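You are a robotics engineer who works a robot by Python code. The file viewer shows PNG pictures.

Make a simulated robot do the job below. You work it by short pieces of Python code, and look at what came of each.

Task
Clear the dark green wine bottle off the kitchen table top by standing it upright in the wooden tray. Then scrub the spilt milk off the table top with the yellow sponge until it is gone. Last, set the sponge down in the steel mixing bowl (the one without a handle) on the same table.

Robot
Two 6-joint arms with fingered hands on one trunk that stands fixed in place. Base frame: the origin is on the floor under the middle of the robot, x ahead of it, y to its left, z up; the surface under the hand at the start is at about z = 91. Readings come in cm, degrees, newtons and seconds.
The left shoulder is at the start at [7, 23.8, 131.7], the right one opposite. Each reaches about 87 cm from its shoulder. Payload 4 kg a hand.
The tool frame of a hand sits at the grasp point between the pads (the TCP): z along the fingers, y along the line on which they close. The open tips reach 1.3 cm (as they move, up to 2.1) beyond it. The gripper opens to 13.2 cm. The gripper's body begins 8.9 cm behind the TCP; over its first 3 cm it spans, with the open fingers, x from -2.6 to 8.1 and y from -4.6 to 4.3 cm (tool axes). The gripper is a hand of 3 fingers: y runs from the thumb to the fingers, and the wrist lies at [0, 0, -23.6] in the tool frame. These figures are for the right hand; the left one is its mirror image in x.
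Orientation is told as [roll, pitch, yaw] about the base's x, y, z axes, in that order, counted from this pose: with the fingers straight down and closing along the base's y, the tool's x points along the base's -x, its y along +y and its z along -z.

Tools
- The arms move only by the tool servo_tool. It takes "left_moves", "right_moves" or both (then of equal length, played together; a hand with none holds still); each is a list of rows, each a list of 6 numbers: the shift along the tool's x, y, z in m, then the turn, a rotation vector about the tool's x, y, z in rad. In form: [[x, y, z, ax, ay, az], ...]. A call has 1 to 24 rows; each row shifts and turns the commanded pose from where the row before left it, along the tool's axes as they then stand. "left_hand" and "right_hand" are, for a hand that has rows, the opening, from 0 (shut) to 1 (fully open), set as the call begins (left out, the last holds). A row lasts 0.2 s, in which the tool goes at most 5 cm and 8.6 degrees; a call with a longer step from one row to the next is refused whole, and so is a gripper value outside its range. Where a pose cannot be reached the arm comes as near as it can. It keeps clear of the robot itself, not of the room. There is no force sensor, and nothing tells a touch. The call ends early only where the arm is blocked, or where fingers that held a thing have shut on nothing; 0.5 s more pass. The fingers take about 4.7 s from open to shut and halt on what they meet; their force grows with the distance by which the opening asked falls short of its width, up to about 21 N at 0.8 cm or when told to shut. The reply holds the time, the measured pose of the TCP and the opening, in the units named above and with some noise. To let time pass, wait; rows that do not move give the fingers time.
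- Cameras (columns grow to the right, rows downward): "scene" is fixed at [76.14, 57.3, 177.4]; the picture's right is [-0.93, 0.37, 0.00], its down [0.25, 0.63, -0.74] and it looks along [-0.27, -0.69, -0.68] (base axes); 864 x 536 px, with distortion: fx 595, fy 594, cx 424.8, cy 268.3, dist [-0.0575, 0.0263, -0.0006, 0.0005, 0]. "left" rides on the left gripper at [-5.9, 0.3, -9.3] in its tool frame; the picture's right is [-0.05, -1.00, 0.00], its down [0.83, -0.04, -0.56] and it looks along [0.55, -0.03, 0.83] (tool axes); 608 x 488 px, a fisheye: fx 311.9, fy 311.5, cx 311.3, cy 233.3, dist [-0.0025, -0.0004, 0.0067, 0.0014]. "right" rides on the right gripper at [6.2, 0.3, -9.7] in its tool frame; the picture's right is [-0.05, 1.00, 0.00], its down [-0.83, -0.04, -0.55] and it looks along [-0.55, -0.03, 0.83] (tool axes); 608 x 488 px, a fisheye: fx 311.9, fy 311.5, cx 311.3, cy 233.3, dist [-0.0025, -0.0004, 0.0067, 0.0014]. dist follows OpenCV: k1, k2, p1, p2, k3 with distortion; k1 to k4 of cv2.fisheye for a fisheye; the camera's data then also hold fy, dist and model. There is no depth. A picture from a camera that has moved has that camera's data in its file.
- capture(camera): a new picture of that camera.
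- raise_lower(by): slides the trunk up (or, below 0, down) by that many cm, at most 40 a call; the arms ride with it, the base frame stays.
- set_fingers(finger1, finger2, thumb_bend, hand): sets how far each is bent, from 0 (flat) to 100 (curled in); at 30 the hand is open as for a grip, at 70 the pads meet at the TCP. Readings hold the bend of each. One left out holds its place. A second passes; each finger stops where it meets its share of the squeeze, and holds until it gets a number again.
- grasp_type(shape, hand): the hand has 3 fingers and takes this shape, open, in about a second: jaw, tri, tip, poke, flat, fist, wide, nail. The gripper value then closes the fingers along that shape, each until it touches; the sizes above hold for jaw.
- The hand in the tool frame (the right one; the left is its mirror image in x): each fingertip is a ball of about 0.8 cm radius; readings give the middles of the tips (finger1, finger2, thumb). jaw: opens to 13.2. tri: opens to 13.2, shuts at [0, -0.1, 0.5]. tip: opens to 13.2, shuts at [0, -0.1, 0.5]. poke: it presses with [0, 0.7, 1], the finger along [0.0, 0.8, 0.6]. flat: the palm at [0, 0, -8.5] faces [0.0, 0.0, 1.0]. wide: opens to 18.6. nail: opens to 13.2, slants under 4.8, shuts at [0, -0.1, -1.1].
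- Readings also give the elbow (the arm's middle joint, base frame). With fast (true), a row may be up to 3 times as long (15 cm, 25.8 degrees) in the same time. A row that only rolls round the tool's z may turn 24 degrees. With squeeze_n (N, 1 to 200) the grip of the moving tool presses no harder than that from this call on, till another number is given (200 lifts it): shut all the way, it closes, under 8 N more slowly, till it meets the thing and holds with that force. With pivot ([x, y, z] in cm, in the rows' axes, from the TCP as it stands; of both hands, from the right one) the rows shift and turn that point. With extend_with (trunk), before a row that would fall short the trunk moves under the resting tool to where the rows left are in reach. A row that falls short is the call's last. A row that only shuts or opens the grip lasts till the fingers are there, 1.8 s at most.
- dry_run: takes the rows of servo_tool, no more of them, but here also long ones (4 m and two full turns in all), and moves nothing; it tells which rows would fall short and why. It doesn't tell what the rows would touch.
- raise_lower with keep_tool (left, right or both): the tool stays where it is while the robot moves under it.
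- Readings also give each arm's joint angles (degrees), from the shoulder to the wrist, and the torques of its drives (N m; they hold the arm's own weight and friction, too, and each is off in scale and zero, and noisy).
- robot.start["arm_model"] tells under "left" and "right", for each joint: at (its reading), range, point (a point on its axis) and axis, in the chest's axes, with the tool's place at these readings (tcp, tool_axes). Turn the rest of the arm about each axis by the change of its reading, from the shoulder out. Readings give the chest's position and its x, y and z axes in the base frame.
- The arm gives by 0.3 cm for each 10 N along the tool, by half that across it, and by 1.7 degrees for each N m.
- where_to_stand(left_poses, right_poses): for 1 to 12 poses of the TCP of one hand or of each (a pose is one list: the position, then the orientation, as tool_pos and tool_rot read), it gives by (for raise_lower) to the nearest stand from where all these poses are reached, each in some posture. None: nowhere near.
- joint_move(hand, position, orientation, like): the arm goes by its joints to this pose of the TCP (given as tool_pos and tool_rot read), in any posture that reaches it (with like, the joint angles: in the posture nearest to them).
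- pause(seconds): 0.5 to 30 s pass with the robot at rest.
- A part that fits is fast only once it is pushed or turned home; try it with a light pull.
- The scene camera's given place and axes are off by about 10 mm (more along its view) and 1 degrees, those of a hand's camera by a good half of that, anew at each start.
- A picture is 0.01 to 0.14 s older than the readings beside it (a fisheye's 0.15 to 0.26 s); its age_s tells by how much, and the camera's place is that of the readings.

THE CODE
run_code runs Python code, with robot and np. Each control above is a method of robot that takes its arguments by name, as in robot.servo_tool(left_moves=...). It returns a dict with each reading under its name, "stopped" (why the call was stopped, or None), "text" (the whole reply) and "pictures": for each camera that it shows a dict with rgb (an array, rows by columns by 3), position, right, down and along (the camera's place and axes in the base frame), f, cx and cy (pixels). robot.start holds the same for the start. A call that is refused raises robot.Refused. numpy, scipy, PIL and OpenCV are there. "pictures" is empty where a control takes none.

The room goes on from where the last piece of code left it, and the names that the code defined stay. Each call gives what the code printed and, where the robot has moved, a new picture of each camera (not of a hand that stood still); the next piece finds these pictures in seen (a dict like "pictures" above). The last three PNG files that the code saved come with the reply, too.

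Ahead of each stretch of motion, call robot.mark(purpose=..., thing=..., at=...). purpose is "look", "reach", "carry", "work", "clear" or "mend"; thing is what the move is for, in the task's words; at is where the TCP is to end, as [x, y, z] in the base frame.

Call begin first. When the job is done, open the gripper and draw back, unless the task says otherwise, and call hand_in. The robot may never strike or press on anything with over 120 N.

Request:
begin()

```text
The code runs in /workdir/runs/start0.
t: 0.0
left_tool_pos: [41.06, 36.17, 125.99]
left_tool_rot: [-0.2, 0.0, -0.1]
left_opening: 13.2
left_shape: jaw
left_bend: [30.0, 30.0, 30.0]
left_fingertips: [[-1.2, 7.37, 0.53], [1.21, 7.44, 0.48], [0.02, -7.47, 0.39]]
left_joint angles: [-1.6, 146.6, 0.0, 112.5, -35.8, 69.7, -77.1]
left_joint torques: [8.33, 8.02, -0.04, -3.94, -0.07, -0.07, -0.01]
left_elbow: [10.51, 41.29, 158.39]
right_tool_pos: [38.2, -47.21, 127.26]
right_tool_rot: [-0.1, 0.0, -0.1]
right_opening: 13.21
right_shape: jaw
right_bend: [30.0, 30.0, 30.0]
right_fingertips: [[1.14, 7.46, 0.5], [-1.17, 7.43, 0.54], [0.01, -7.46, 0.44]]
right_joint angles: [11.1, 119.2, 0.0, 105.1, -59.1, 93.5, 103.1]
right_joint torques: [5.58, 12.24, -0.67, -4.06, 0.11, 0.06, 0.07]
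right_elbow: [6.92, -51.8, 147.56]
trunk travel left (down, up): [-76.3, 17.7]
chest position: [0.29, -0.02, 131.67]
chest axes: [[1.0, 0.0, -0.0016], [0.0, 1.0, 0.0004], [0.0016, -0.0004, 1.0]]
at 0 s; pictures: scene, right, left
```

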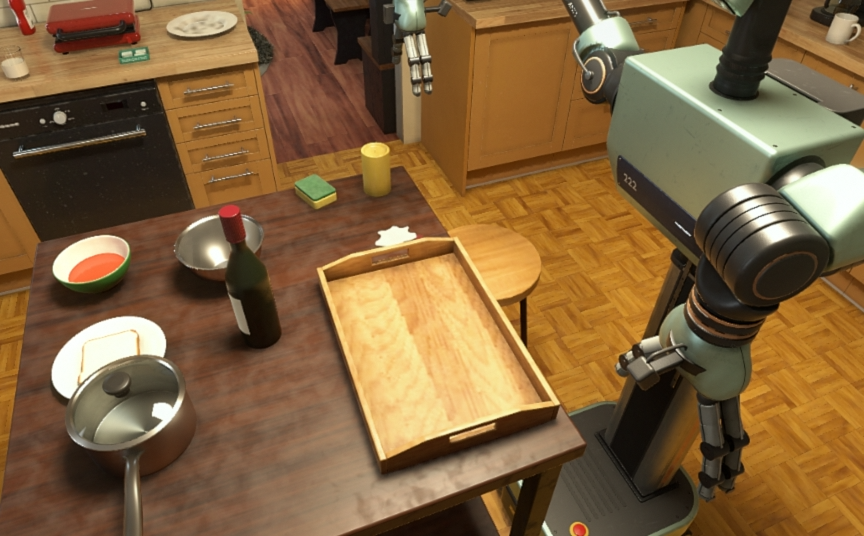

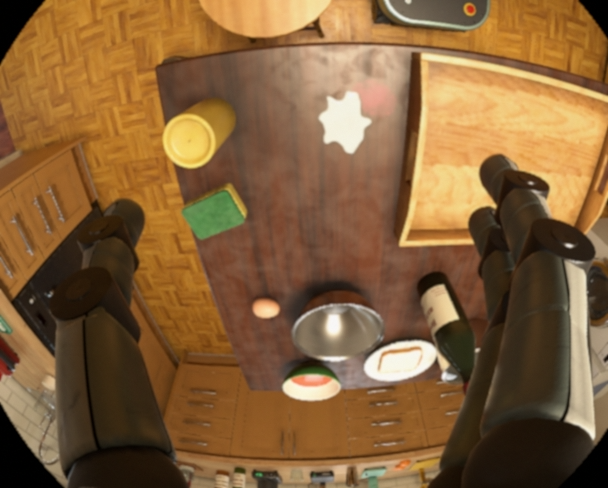

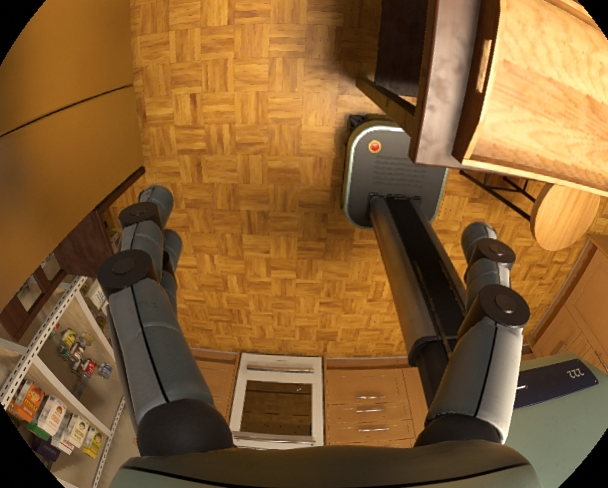

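```python
import cv2, json
from PIL import Image
from scipy.spatial.transform import Rotation as Rot
S=robot.start
print(S.keys())
for k,p in S['pictures'].items():
    print(k,{a:b for a,b in p.items() if a!='rgb'})
print(json.dumps(S['arm_model'],default=lambda o:np.array(o).tolist()))
def save(p,name,box=None,s=2):
    im=p['rgb'] if isinstance(p,dict) else p
    if box: im=im[box[1]:box[3],box[0]:box[2]]
    Image.fromarray(np.ascontiguousarray(im).astype(np.uint8)).resize((int(im.shape[1]*s),int(im.shape[0]*s)),Image.BICUBIC).save(name)
P0=S['pictures']
save(P0['scene'],'a.png',(0,120,600,536),2.5)
save(P0['right'],'b.png',(130,20,560,420),3)
```

```text
dict_keys(['stopped', 'text', 't', 'left_tool_pos', 'left_tool_rot', 'left_opening', 'left_shape', 'left_bend', 'left_fingertips', 'left_joint angles', 'left_joint torques', 'left_elbow', 'right_tool_pos', 'right_tool_rot', 'right_opening', 'right_shape', 'right_bend', 'right_fingertips', 'right_joint angles', 'right_joint torques', 'right_elbow', 'trunk travel left (down, up)', 'chest position', 'chest axes', 'pictures', 'arm_model'])
scene {'position': array([ 76.14,  57.3 , 177.4 ]), 'right': array([-0.9307,  0.3659,  0.    ]), 'down': array([ 0.2475,  0.6294, -0.7366]), 'along': array([-0.2695, -0.6855, -0.6763]), 'f': 595.0, 'cx': 424.8, 'cy': 268.3, 'fy': 594.0, 'dist': array([-0.0575,  0.0263, -0.0006,  0.0005,  0.    ]), 'model': 'radial', 'age_s': 0.063}
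right {'position': array([ 32.12, -46.77, 136.9 ]), 'right': array([0.053 , 0.9986, 0.002 ]), 'down': array([ 0.8303, -0.0452,  0.5555]), 'along': array([ 0.5548, -0.0278, -0.8315]), 'f': 311.9, 'cx': 311.3, 'cy': 233.3, 'fy': 311.5, 'dist': array([-0.0025, -0.0004,  0.0067,  0.0014]), 'model': 'fisheye', 'age_s': 0.201}
left {'position': array([ 47.01,  36.56, 135.18]), 'right': array([ 0.0513, -0.9987,  0.0015]), 'down': array([-0.8295, -0.0417,  0.5569]), 'along': array([-0.5562, -0.0298, -0.8306]), 'f': 311.9, 'cx': 311.3, 'cy': 233.3, 'fy': 311.5, 'dist': array([-0.0025, -0.0004,  0.0067,  0.0014]), 'model': 'fisheye', 'age_s': 0.238}
{"left": {"at": [-1.58, 146.57, 0.0, 112.54, -35.84, 69.69, -77.08], "range": [[-66.0, 170.0], [-23.0, 147.0], [0.0, 0.0], [2.0, 144.0], [-164.0, 164.0], [-115.0, 115.0], [-172.0, 172.0]], "point": [[6.79, 16.84, 0.05], [6.79, 23.82, 0.04], [7.0, 29.12, 8.06], [10.47, 41.49, 26.7], [20.92, 40.88, 25.51], [40.54, 36.35, 18.14], [40.56, 36.34, 12.64]], "axis": [[0.0, -1.0, 0.0004], [0.9997, 0.0, -0.0259], [0.0, 0.0, 0.0], [-0.0143, 0.8343, -0.5511], [-0.915, 0.2113, 0.3436], [0.2245, 0.9745, -0.0015], [-0.0033, 0.0023, 1.0]], "slides": [false, false, false, false, false, false, false], "tcp": [40.62, 36.29, -5.5], "tool_axes": [[-1.0, 0.0009, -0.0033], [0.0009, 1.0, -0.0023], [0.0033, -0.0023, -1.0]]}, "right": {"at": [11.08, 119.18, 0.0, 105.08, -59.15, 93.46, 103.14], "range": [[-66.0, 170.0], [-23.0, 147.0], [0.0, 0.0], [2.0, 144.0], [-164.0, 164.0], [-115.0, 115.0], [-172.0, 172.0]], "point": [[6.79, -16.73, 0.06], [6.79, -23.71, 0.06], [5.88, -32.11, 4.67], [6.69, -51.69, 15.99], [17.0, -51.92, 18.15], [37.84, -47.05, 19.49], [37.86, -47.05, 13.99]], "axis": [[0.0, -1.0, 0.0004], [-0.9811, -0.0001, -0.1937], [0.0, 0.0, 0.0], [-0.1691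, 0.4879, 0.8564], [0.9718, 0.2272, 0.0625], [-0.2276, 0.9738, -0.0009], [0.0024, -0.0004, -1.0]], "slides": [false, false, false, false, false, false, false], "tcp": [37.9, -47.06, -4.14], "tool_axes": [[-1.0, -0.0002, -0.0024], [-0.0002, 1.0, -0.0004], [0.0024, -0.0004, -1.0]]}}
at 0 s; pictures: a.png, b.png
```

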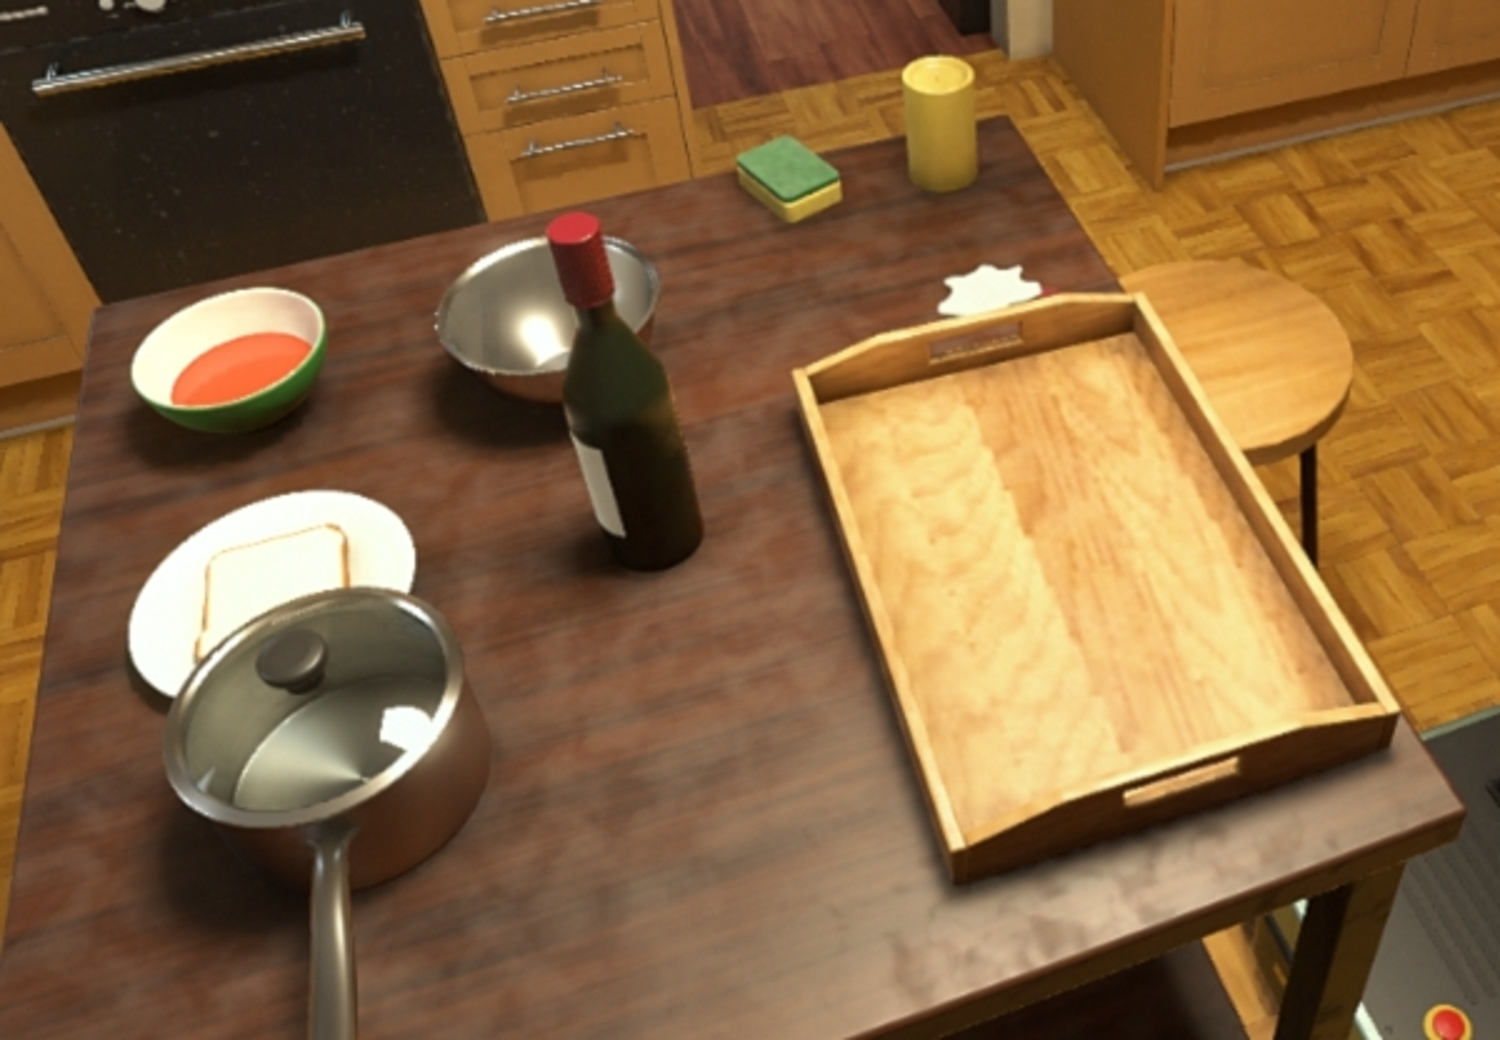

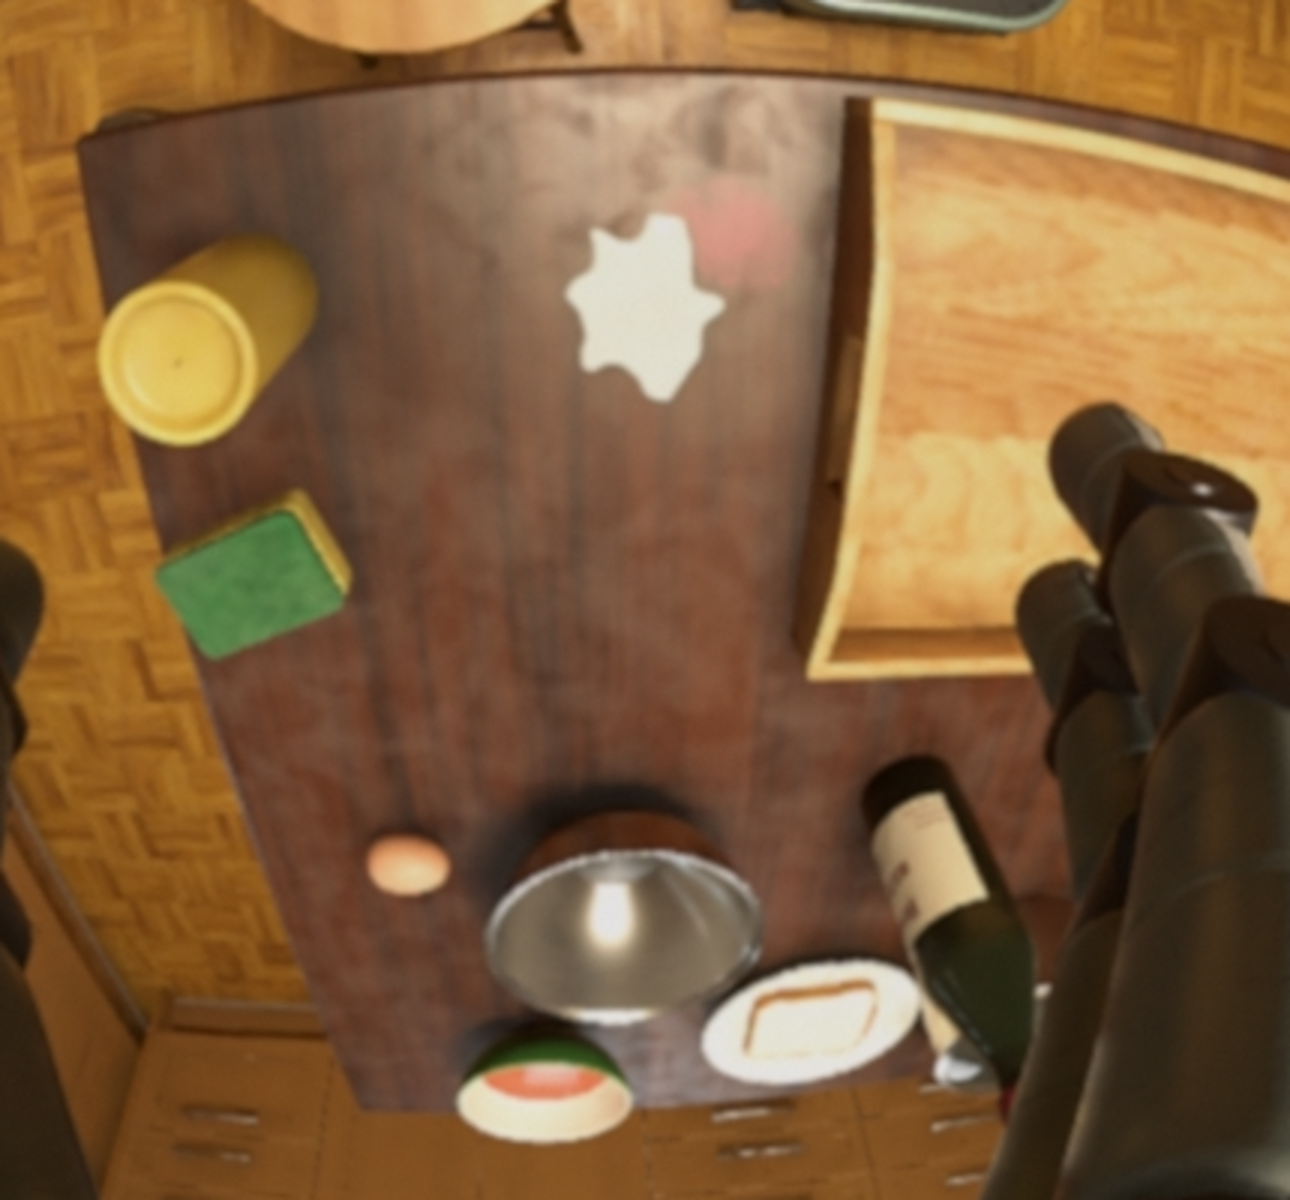

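```python
def K(p): return np.array([[p['f'],0,p['cx']],[0,p['fy'],p['cy']],[0,0,1.]])
def axes(p): return np.array([p['right'],p['down'],p['along']]).T
def ray(p,uv):
    a=np.array(uv,float).reshape(1,1,2)
    if p['model']=='fisheye': n=cv2.fisheye.undistortPoints(a,K(p),np.array(p['dist'],float))[0,0]
    else: n=cv2.undistortPoints(a,K(p),np.array(p['dist'],float))[0,0]
    d=axes(p)@np.array([n[0],n[1],1]); return np.array(p['position'],float),d/np.linalg.norm(d)
def onz(p,uv,z):
    o,d=ray(p,uv); return o+d*(z-o[2])/d[2]
def proj(p,X):
    X=np.atleast_2d(np.array(X,float)); c=(X-p['position'])@axes(p)
    if p['model']=='fisheye':
        r=np.hypot(c[:,0],c[:,1]); th=np.arctan2(r,c[:,2]); k=p['dist']
        td=th*(1+k[0]*th**2+k[1]*th**4+k[2]*th**6+k[3]*th**8)
        return np.c_[p['f']*td*c[:,0]/r+p['cx'],p['fy']*td*c[:,1]/r+p['cy']]
    return cv2.projectPoints(c.reshape(-1,1,3),np.zeros(3),np.zeros(3),K(p),np.array(p['dist'],float))[0][:,0]
def tri(*obs):
    A=np.zeros((3,3));b=np.zeros(3);rs=[ray(p,uv) for p,uv in obs]
    for o,d in rs:
        M=np.eye(3)-np.outer(d,d);A+=M;b+=M@o
    X=np.linalg.solve(A,b)
    return X.round(2),[round(float(np.linalg.norm(np.cross(X-o,d))),2) for o,d in rs]
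sc=P0['scene'];rc=P0['right'];lc=P0['left']
A=lambda u,v:((u+.5)/2.5-.5,(v+.5)/2.5+120-.5)
B=lambda u,v:((u+.5)/3+130-.5,(v+.5)/3+20-.5)
print('table corner near right',tri((sc,A(1007,115)),(rc,B(80,143))))
print('table corner far right',tri((sc,A(97,308)),(rc,B(360,1110))))
print('table corner near left',tri((sc,A(1464,807)),(lc,(414,163))))
print('candle top',tri((sc,A(938,73)),(rc,B(177,362))))
print('tray top corner far right',tri((sc,A(795,371)),(rc,B(810,679))))
print('tray top corner near right',tri((sc,A(1141,293)),(rc,B(873,100))))
print('tray top corner near left',tri((sc,A(1398,710)),(lc,(463,165))))
for n,a,b in [('s1',(787,135),(155,572)),('s2',(738,160),(212,660)),('s3',(787,200),(345,600)),('s4',(840,175),(290,508))]:
    print(n,tri((sc,A(*a)),(rc,B(*b))))
print('milk', tri((sc,A(988,291)),(rc,B(645,305))))
print('milk far', tri((sc,A(938,308)),(rc,B(660,400))))
for z in (90,91):
  print(z,'bottle base',onz(sc,A(655,535),z),onz(rc,B(910,790),z))
  print('milk',onz(sc,A(988,291),z),onz(rc,B(645,305),z))
  print('egg',onz(rc,B(408,865),z+2))
```

```text
table corner near right (array([ 31.75, -70.68,  90.24]), [0.45, 0.45])
table corner far right (array([121.37, -70.97,  90.73]), [0.16, 0.16])
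table corner near left (array([29.51, 16.72, 85.03]), [0.72, 0.72])
candle top (array([ 41.52, -62.2 , 102.23]), [0.49, 0.49])
tray top corner far right (array([ 63.56, -33.48,  95.45]), [0.36, 0.36])
tray top corner near right (array([ 32.87, -32.63,  95.35]), [0.59, 0.59])
tray top corner near left (array([30.05,  7.55, 85.3 ]), [0.16, 0.16])
s1 (array([ 55.55, -70.2 ,  93.62]), [0.42, 0.42])
s2 (array([ 61.31, -67.9 ,  93.75]), [0.11, 0.11])
s3 (array([ 58.15, -59.31,  93.61]), [0.44, 0.44])
s4 (array([ 52.34, -61.37,  93.67]), [0.47, 0.47])
milk (array([ 43.58, -42.54,  90.99]), [0.6, 0.6])
milk far (array([ 48.65, -41.83,  91.04]), [0.56, 0.56])
90 bottle base [ 77.80338478 -25.3463112   90.        ] [ 77.83888889 -22.61680416  90.        ]
milk [ 43.70855212 -44.06242273  90.        ] [ 43.26505515 -42.19966691  90.        ]
egg [ 80.66756669 -58.98373175  92.        ]
91 bottle base [ 77.78435291 -24.40070123  91.        ] [ 76.8640725  -23.13179767  91.        ]
milk [ 44.07962132 -42.90266961  91.        ] [ 43.02742071 -42.29711538  91.        ]
egg [ 79.58632912 -58.71171099  93.        ]
at 0 s; pictures: none, as the robot has not moved
```

```python
def cap(cam,n=1):
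    ps=[]
    for i in range(n):
        r=robot.capture(camera=cam); ps.append(r['pictures'][cam])
    p=dict(ps[-1]); p['rgb']=np.mean([q['rgb'].astype(float) for q in ps],0).round().astype(np.uint8)
    global last; last=r
    return p
R0=np.diag([-1.,1,-1])
def RM(rpy): return Rot.from_euler('xyz',rpy,degrees=True).as_matrix()@R0
def RPY(R): return Rot.from_matrix(R@R0).as_euler('xyz',degrees=True)
def over(p,pts,name,box=None,s=3,col=(0,255,255),gain=1):
    im=p['rgb']
    if gain!=1: im=(255*(im/255.)**(1/gain)).astype(np.uint8)
    if box is None: box=(0,0,im.shape[1],im.shape[0])
    im=cv2.resize(np.ascontiguousarray(im[box[1]:box[3],box[0]:box[2]]),None,fx=s,fy=s,interpolation=cv2.INTER_CUBIC)
    if len(pts):
      for u,v in proj(p,pts):
        cv2.circle(im,(int(round((u-box[0]+.5)*s-.5)),int(round((v-box[1]+.5)*s-.5))),2,col,-1)
    Image.fromarray(im).save(name)
def tips(r,h): return np.array(r[h+'_tool_pos'])+np.array(r[h+'_fingertips'])@RM(r[h+'_tool_rot']).T
over(sc,tips(S,'left'),'a.png',(600,290,800,520),5,gain=1.5)
over(sc,tips(S,'right'),'b.png',(370,0,470,110),8,gain=1.3)
over(sc,[],'c.png',(165,195,305,355),7,gain=1.7)
```

```text
at 0 s; pictures: a.png, b.png, c.png
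```

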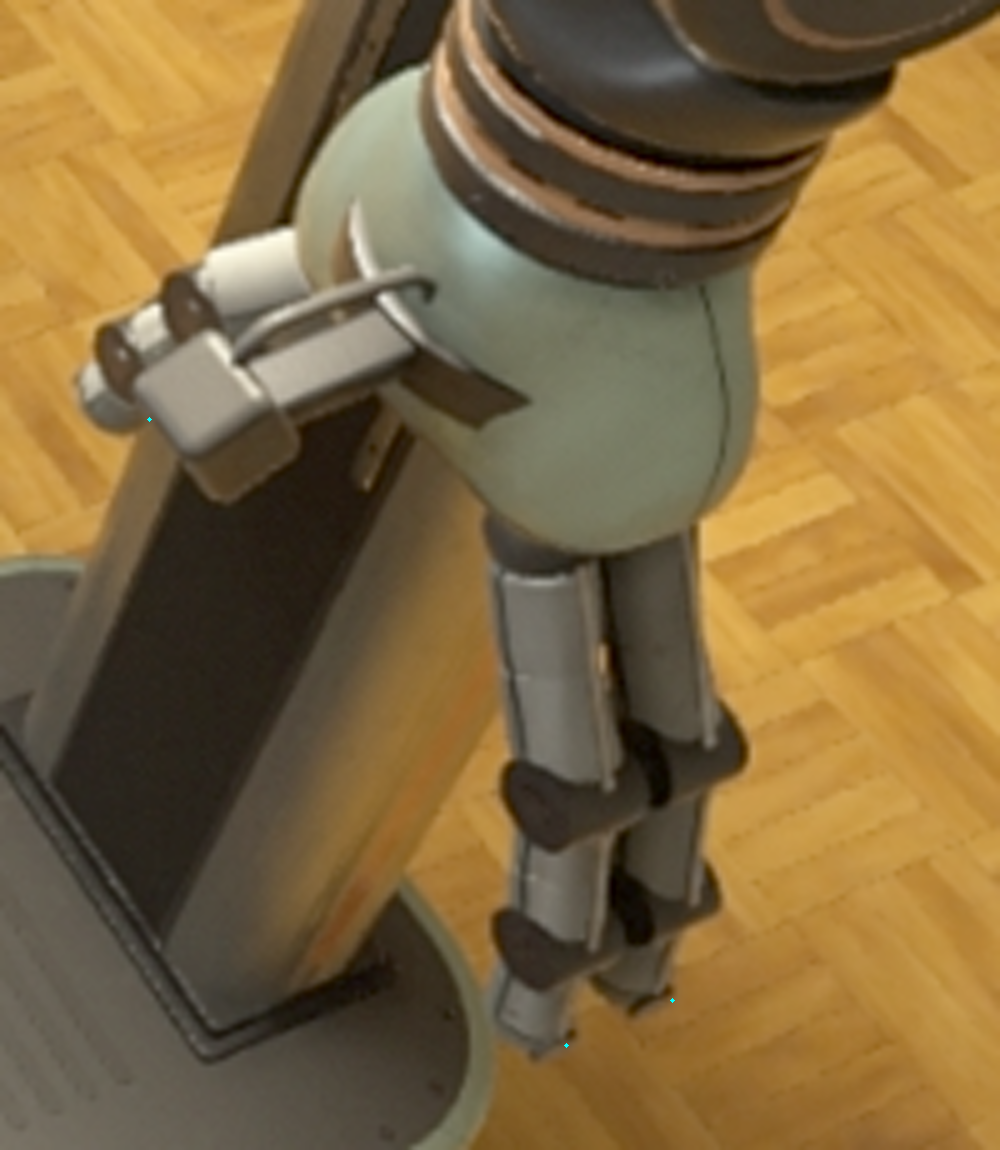

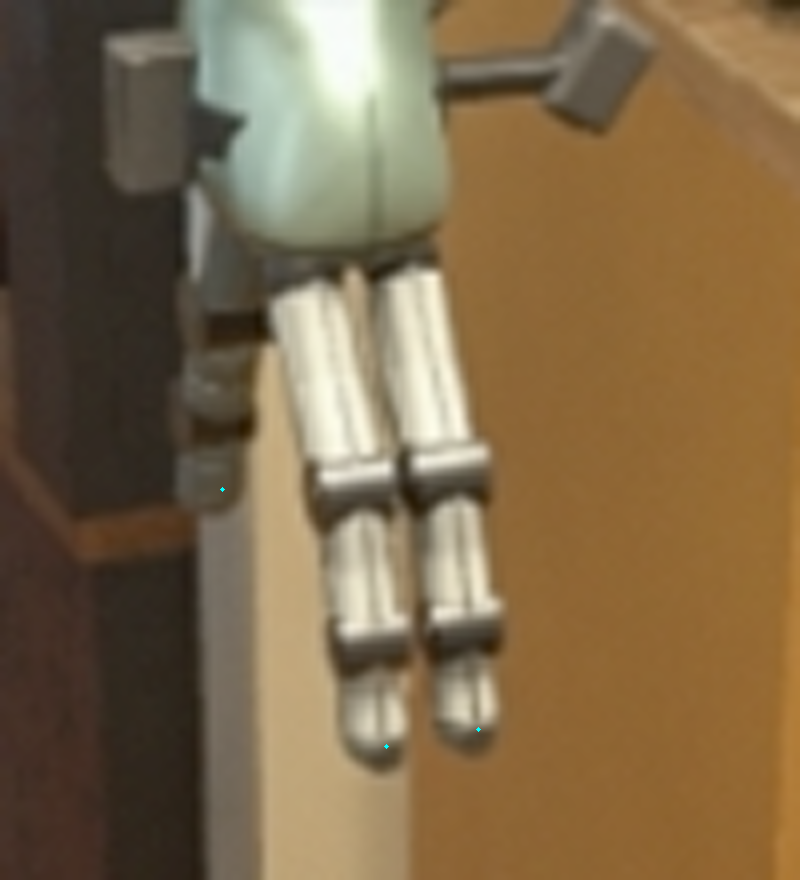

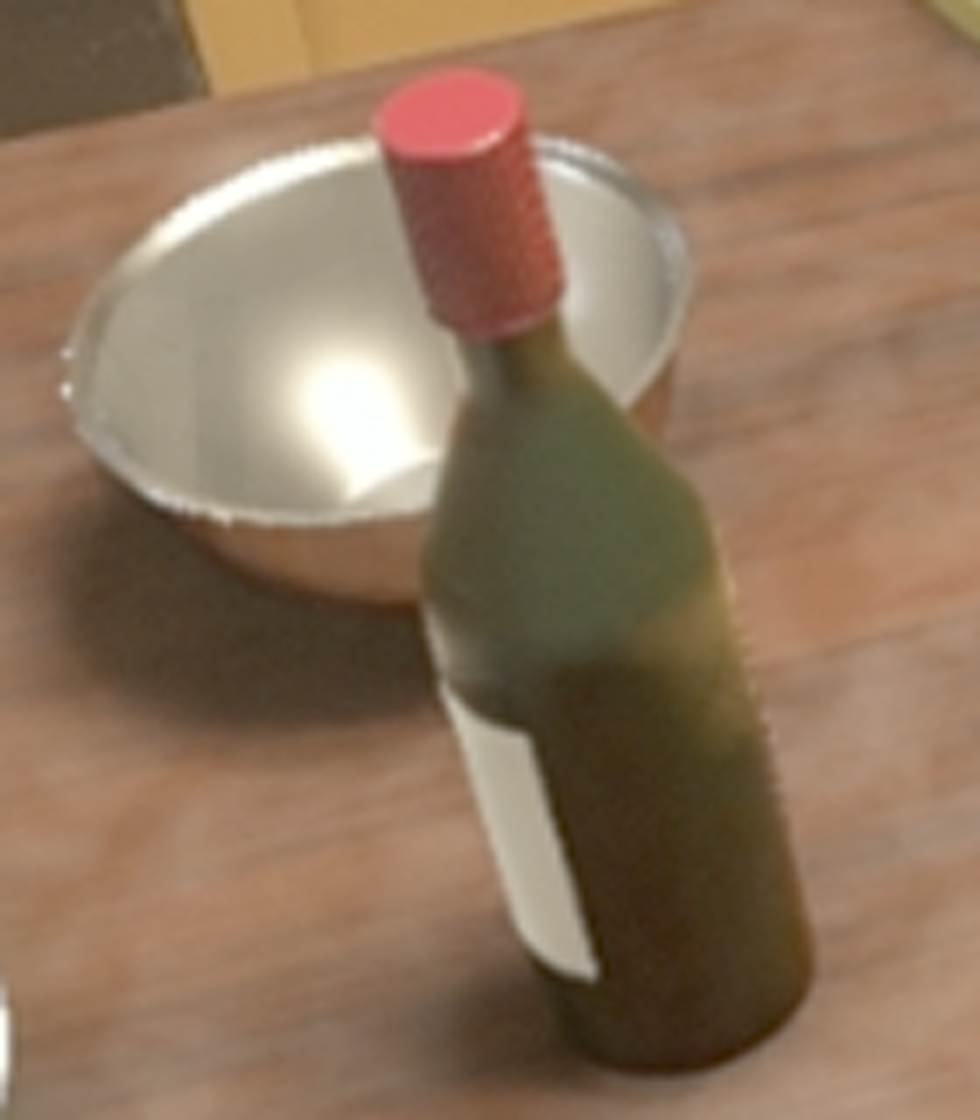

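```python
over(rc,tips(S,'right'),'a.png',(40,120,608,400),3,gain=1.6)
over(lc,tips(S,'left'),'b.png',(80,120,608,400),3,gain=1.6)
over(lc,[],'c.png',(380,0,608,220),5,gain=1.2)
```

```text
at 0 s; pictures: a.png, b.png, c.png
```

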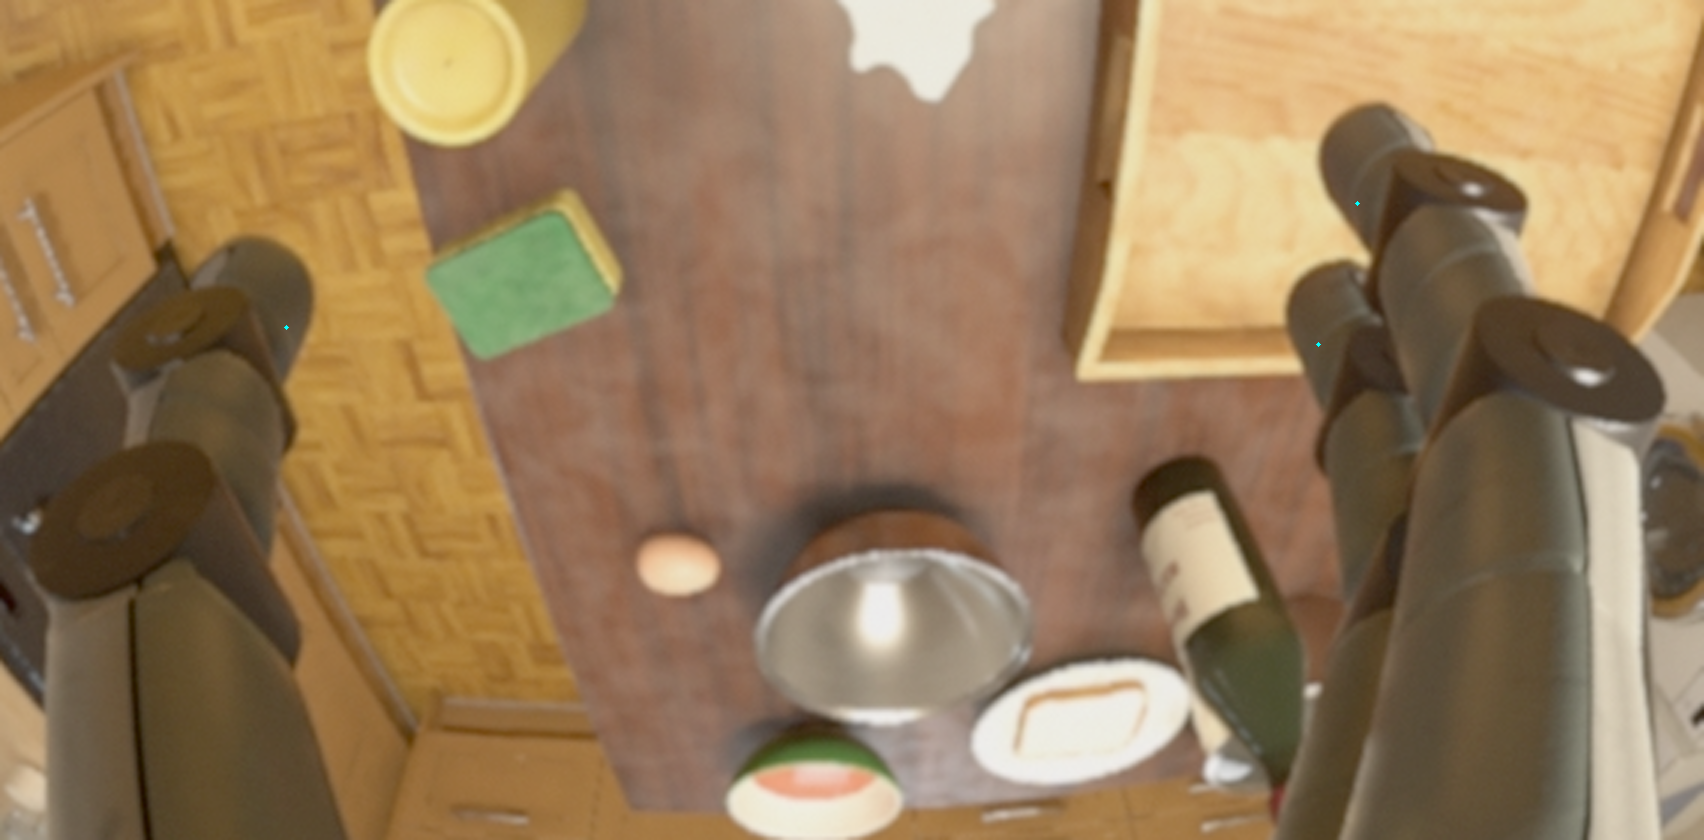

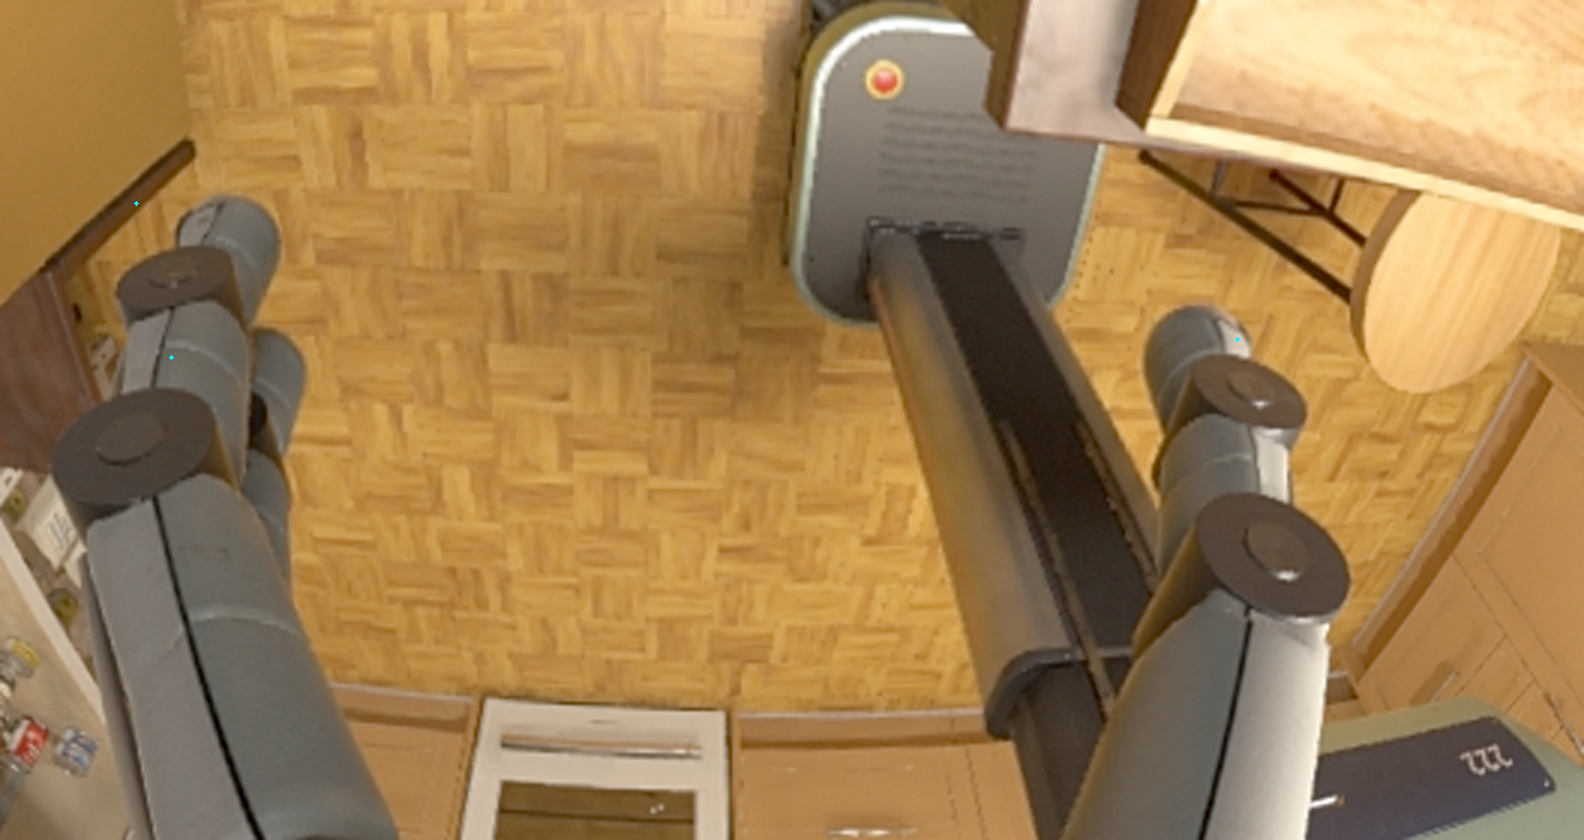

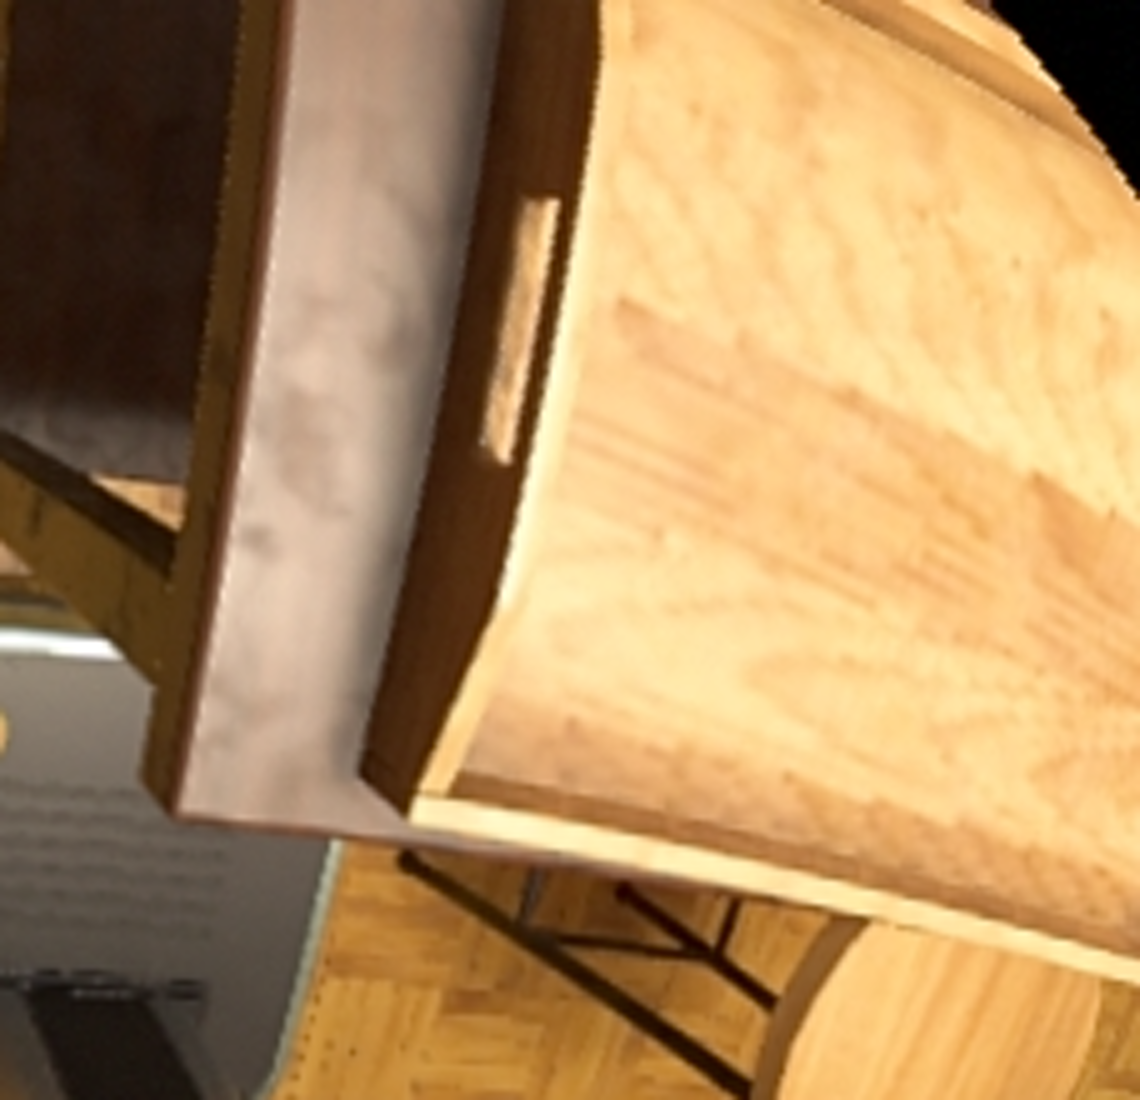

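```python
from scipy.optimize import least_squares
def Z(box,s): return lambda u,v:((u+.5)/s+box[0]-.5,(v+.5)/s+box[1]-.5)
def corr(p,c):
    q=dict(p); M=axes(p); U,_,Vt=np.linalg.svd(M); M=U@Vt
    q['position']=np.array(p['position'])+M@c[:3]
    M2=M@Rot.from_rotvec(np.radians(c[3:6])).as_matrix()
    q['right'],q['down'],q['along']=M2.T
    return q
TR=np.array([[1.2,7.43,.5],[-1.2,7.43,.5],[0,-7.47,.42]]); TL=TR*[-1,1,1]
tr=np.array(S['right_tool_pos'])+TR@RM(S['right_tool_rot']).T
tl=np.array(S['left_tool_pos'])+TL@RM(S['left_tool_rot']).T
known=[]  # cam name, pic, X, uv, sigma
z1=Z((600,290),5);z2=Z((370,0),8);z3=Z((40,120),3);z4=Z((80,120),3);z5=Z((380,0),5)
for X,uv in zip(tl,[(532,1020),(635,978),(113,398)]): known.append(('scene',sc,X,z1(*uv),1.2))
for X,uv in zip(tr,[(375,738),(467,722),(208,483)]): known.append(('scene',sc,X,z2(*uv),.7))
for X,uv in zip(tr,[(1377,160),(1338,312),(252,297)]): known.append(('right',rc,X,z3(*uv),2))
for X,uv in zip(tl,[(229,245),(262,372),(1196,358)]): known.append(('left',lc,X,z4(*uv),2))
pts={ # name:(plane group, obs)
 'tnr':('T',[('scene',sc,A(1007,115)),('right',rc,B(80,143))]),
 'tfr':('T',[('scene',sc,A(97,308)),('right',rc,B(360,1110))]),
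 'tnl':('T',[('scene',sc,A(1464,807)),('left',lc,z5(178,818))]),
 'candle':(None,[('scene',sc,A(938,73)),('right',rc,B(177,362))]),
 'trfr':('R',[('scene',sc,A(794,371)),('right',rc,B(808,680))]),
 'trnr':('R',[('scene',sc,A(1142,293)),('right',rc,B(873,99))]),
 'trnl':('R',[('scene',sc,A(1399,710)),('left',lc,z5(410,822))]),
 'trnlb':('T',[('scene',sc,A(1389,747)),('left',lc,z5(360,775))]),
 's1':('S',[('scene',sc,A(787,135)),('right',rc,B(155,572))]),
 's2':('S',[('scene',sc,A(737,160)),('right',rc,B(212,660))]),
 's3':('S',[('scene',sc,A(787,200)),('right',rc,B(345,600))]),
 's4':('S',[('scene',sc,A(840,175)),('right',rc,B(290,510))]),
 'milkf':('T',[('scene',sc,A(938,309)),('right',rc,B(660,401))]),
 'milk2':('T',[('scene',sc,A(1023,265)),('right',rc,B(591,228))]),
 'milk3':('T',[('scene',sc,A(984,264)),('right',rc,B(566,295))]),
 'milk4':('T',[('scene',sc,A(944,279)),('right',rc,B(586,369))]),
 'estop':(None,[('scene',sc,A(1448,1024)),('left',lc,z4(884,78)),('right',rc,(470,9.5))]),
}
CI={'scene':0,'right':6,'left':12}
def bundle(verbose=True):
    names=list(pts); G=sorted({g for g,_ in pts.values() if g})
    X0=[tri(*[(p,uv) for _,p,uv in pts[n][1]])[0] for n in names]
    x0=np.r_[np.zeros(18),[np.median([X[2] for X,n in zip(X0,names) if pts[n][0]==g]) for g in G],np.ravel(X0)]
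    def f(x):
        r=list(x[:6]/[.7,.7,1.2,.7,.7,.7])+list(x[6:18]/.45)
        for cn,p,X,uv,s in known: r+=list((proj(corr(p,x[CI[cn]:CI[cn]+6]),X)[0]-uv)/s)
        for i,n in enumerate(names):
            X=x[18+len(G)+3*i:][:3]; g,obs=pts[n]
            if g: r.append((X[2]-x[18+G.index(g)])/.08)
            for cn,p,uv in obs: r+=list((proj(corr(p,x[CI[cn]:CI[cn]+6]),X)[0]-uv)/.8)
        return np.array(r)
    s=least_squares(f,x0,loss='soft_l1'); x=s.x
    sd=np.sqrt(np.diag(np.linalg.inv(s.jac.T@s.jac)))
    if verbose:
        print('cost',s.cost,'max',np.abs(s.fun).max()); print(x[:18].reshape(3,6).round(2)); print({g:(round(x[18+i],2),round(sd[18+i],2)) for i,g in enumerate(G)})
        for i,n in enumerate(names): print(n,x[18+len(G)+3*i:][:3].round(2),sd[18+len(G)+3*i:][:3].round(2))
    return {k:x[v:v+6] for k,v in CI.items()}
C=bundle()
scc=corr(sc,C['scene']);rcc=corr(rc,C['right'])
```

```text
cost 48.30892538401447 max 17.637547632312963
[[ 0.41  0.27 -0.57 -0.03  0.   -0.05]
 [ 0.06  0.41  0.71 -0.1   0.14 -0.04]
 [-0.53 -0.31 -1.97  0.15  0.16 -0.09]]
{'R': (np.float64(95.28), np.float64(0.24)), 'S': (np.float64(94.02), np.float64(0.28)), 'T': (np.float64(91.0), np.float64(0.26))}
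tnr [ 32.23 -69.72  90.99] [0.22 0.4  0.27]
tfr [121.24 -70.29  90.98] [0.4  0.62 0.27]
tnl [32.41 19.39 91.  ] [0.21 0.17 0.27]
candle [ 41.73 -61.46 102.62] [0.15 0.29 0.35]
trfr [ 63.8  -33.38  95.3 ] [0.21 0.27 0.24]
trnr [ 33.06 -32.38  95.26] [0.17 0.2  0.24]
trnl [34.64 13.45 95.28] [0.2  0.19 0.25]
trnlb [34.63 13.4  91.  ] [0.21 0.2  0.27]
s1 [ 55.65 -69.37  94.02] [0.2  0.4  0.29]
s2 [ 61.51 -67.29  94.02] [0.26 0.4  0.29]
s3 [ 58.19 -58.7   94.  ] [0.21 0.32 0.28]
s4 [ 52.53 -60.74  94.02] [0.18 0.32 0.28]
milkf [ 48.9  -41.51  91.  ] [0.18 0.25 0.26]
milk2 [ 39.72 -44.72  91.  ] [0.18 0.23 0.26]
milk3 [ 43.06 -46.08  91.01] [0.18 0.24 0.27]
milk4 [ 47.04 -45.27  91.01] [0.18 0.25 0.26]
estop [14.67 11.2  24.98] [0.5  0.44 1.09]
at 0 s; pictures: none, as the robot has not moved
```

```python
for cn,p,X,uv,s in known: print(cn,(proj(corr(p,C[cn]),X)[0]-uv).round(1))
for n,(g,obs) in pts.items(): print(n,tri(*[(corr(p,C[cn]),uv) for cn,p,uv in obs]))
zc=Z((165,195),7)
def circ(c,r,z,n=48):
    t=np.linspace(0,2*np.pi,n,endpoint=False); return np.c_[c[0]+r*np.cos(t),c[1]+r*np.sin(t),np.full(n,z)]
def fitc(P):
    P=np.array(P)[:,:2]; s=least_squares(lambda x:np.hypot(*(P-x[:2]).T)-x[2],np.r_[P.mean(0),4]); return s.x.round(2),np.abs(s.fun).max().round(2)
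print('base',fitc([onz(scc,zc(*q),91) for q in [(555,1020),(590,1058),(660,1074),(740,1057),(795,1015),(814,965)]]))
for z in (119,120,121,122): print(z,onz(scc,zc(451,113),z))
for z in (98,99,100,101):
    print(z,fitc([onz(scc,zc(*q),z) for q in [(62,385),(130,255),(260,163),(370,138),(560,138),(650,185),(694,270),(660,375),(400,518),(290,527),(150,497)]]),
      fitc([onz(rcc,B(*q),z) for q in [(486,935),(530,873),(620,849),(715,870),(762,925),(720,990),(620,1024),(530,1000)]]))
print('tray far left',onz(scc,A(951,853),95.28))
```

```text
scene [-0.2  0.2]
scene [-0.5 -0.5]
scene [1.4 1. ]
scene [11.  -2.1]
scene [-12.3   2. ]
scene [-0. -0.]
right [-0.3 -0.3]
right [-0.3  1.9]
right [ 0.5 -0.4]
left [ 0.2 -1. ]
left [-0.8  1.1]
left [0.  0.4]
tnr (array([ 32.17, -69.89,  90.66]), [0.08, 0.08])
tfr (array([121.33, -70.4 ,  90.82]), [0.01, 0.01])
tnl (array([32.25, 19.24, 90.63]), [0.05, 0.05])
candle (array([ 41.76, -61.49, 102.63]), [0.06, 0.06])
trfr (array([ 63.76, -33.37,  95.39]), [0.08, 0.08])
trnr (array([ 33.05, -32.36,  95.14]), [0.01, 0.01])
trnl (array([34.59, 13.38, 95.15]), [0.0, 0.0])
trnlb (array([34.56, 13.29, 90.79]), [0.08, 0.08])
s1 (array([ 55.66, -69.37,  94.08]), [0.09, 0.09])
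s2 (array([ 61.43, -67.21,  94.09]), [0.16, 0.16])
s3 (array([ 58.25, -58.76,  93.9 ]), [0.07, 0.07])
s4 (array([ 52.53, -60.73,  94.06]), [0.03, 0.03])
milkf (array([ 48.91, -41.51,  91.01]), [0.03, 0.03])
milk2 (array([ 39.68, -44.7 ,  91.06]), [0.09, 0.09])
milk3 (array([ 43.02, -46.05,  91.14]), [0.06, 0.06])
milk4 (array([ 47.06, -45.27,  91.09]), [0.07, 0.07])
estop (array([14.66, 11.23, 24.94]), [0.08, 0.12, 0.07])
base (array([ 77.52, -23.7 ,   3.6 ]), np.float64(0.05))
119 [ 77.41920127 -26.00694188 119.        ]
120 [ 77.39458852 -24.57293726 120.        ]
121 [ 77.36997577 -23.13893264 121.        ]
122 [ 77.34536303 -21.70492803 122.        ]
98 (array([ 81.24, -46.55,   9.32]), np.float64(0.23)) (array([ 83.46, -43.93,   9.41]), np.float64(0.48))
99 (array([ 81.17, -45.24,   9.2 ]), np.float64(0.23)) (array([ 82.15, -44.01,   9.16]), np.float64(0.47))
100 (array([ 81.11, -43.93,   9.09]), np.float64(0.22)) (array([ 80.84, -44.08,   8.92]), np.float64(0.45))
101 (array([ 81.04, -42.61,   8.97]), np.float64(0.22)) (array([ 79.52, -44.15,   8.67]), np.float64(0.44))
tray far left [65.34881678 12.49329026 95.28      ]
at 0 s; pictures: none, as the robot has not moved
```

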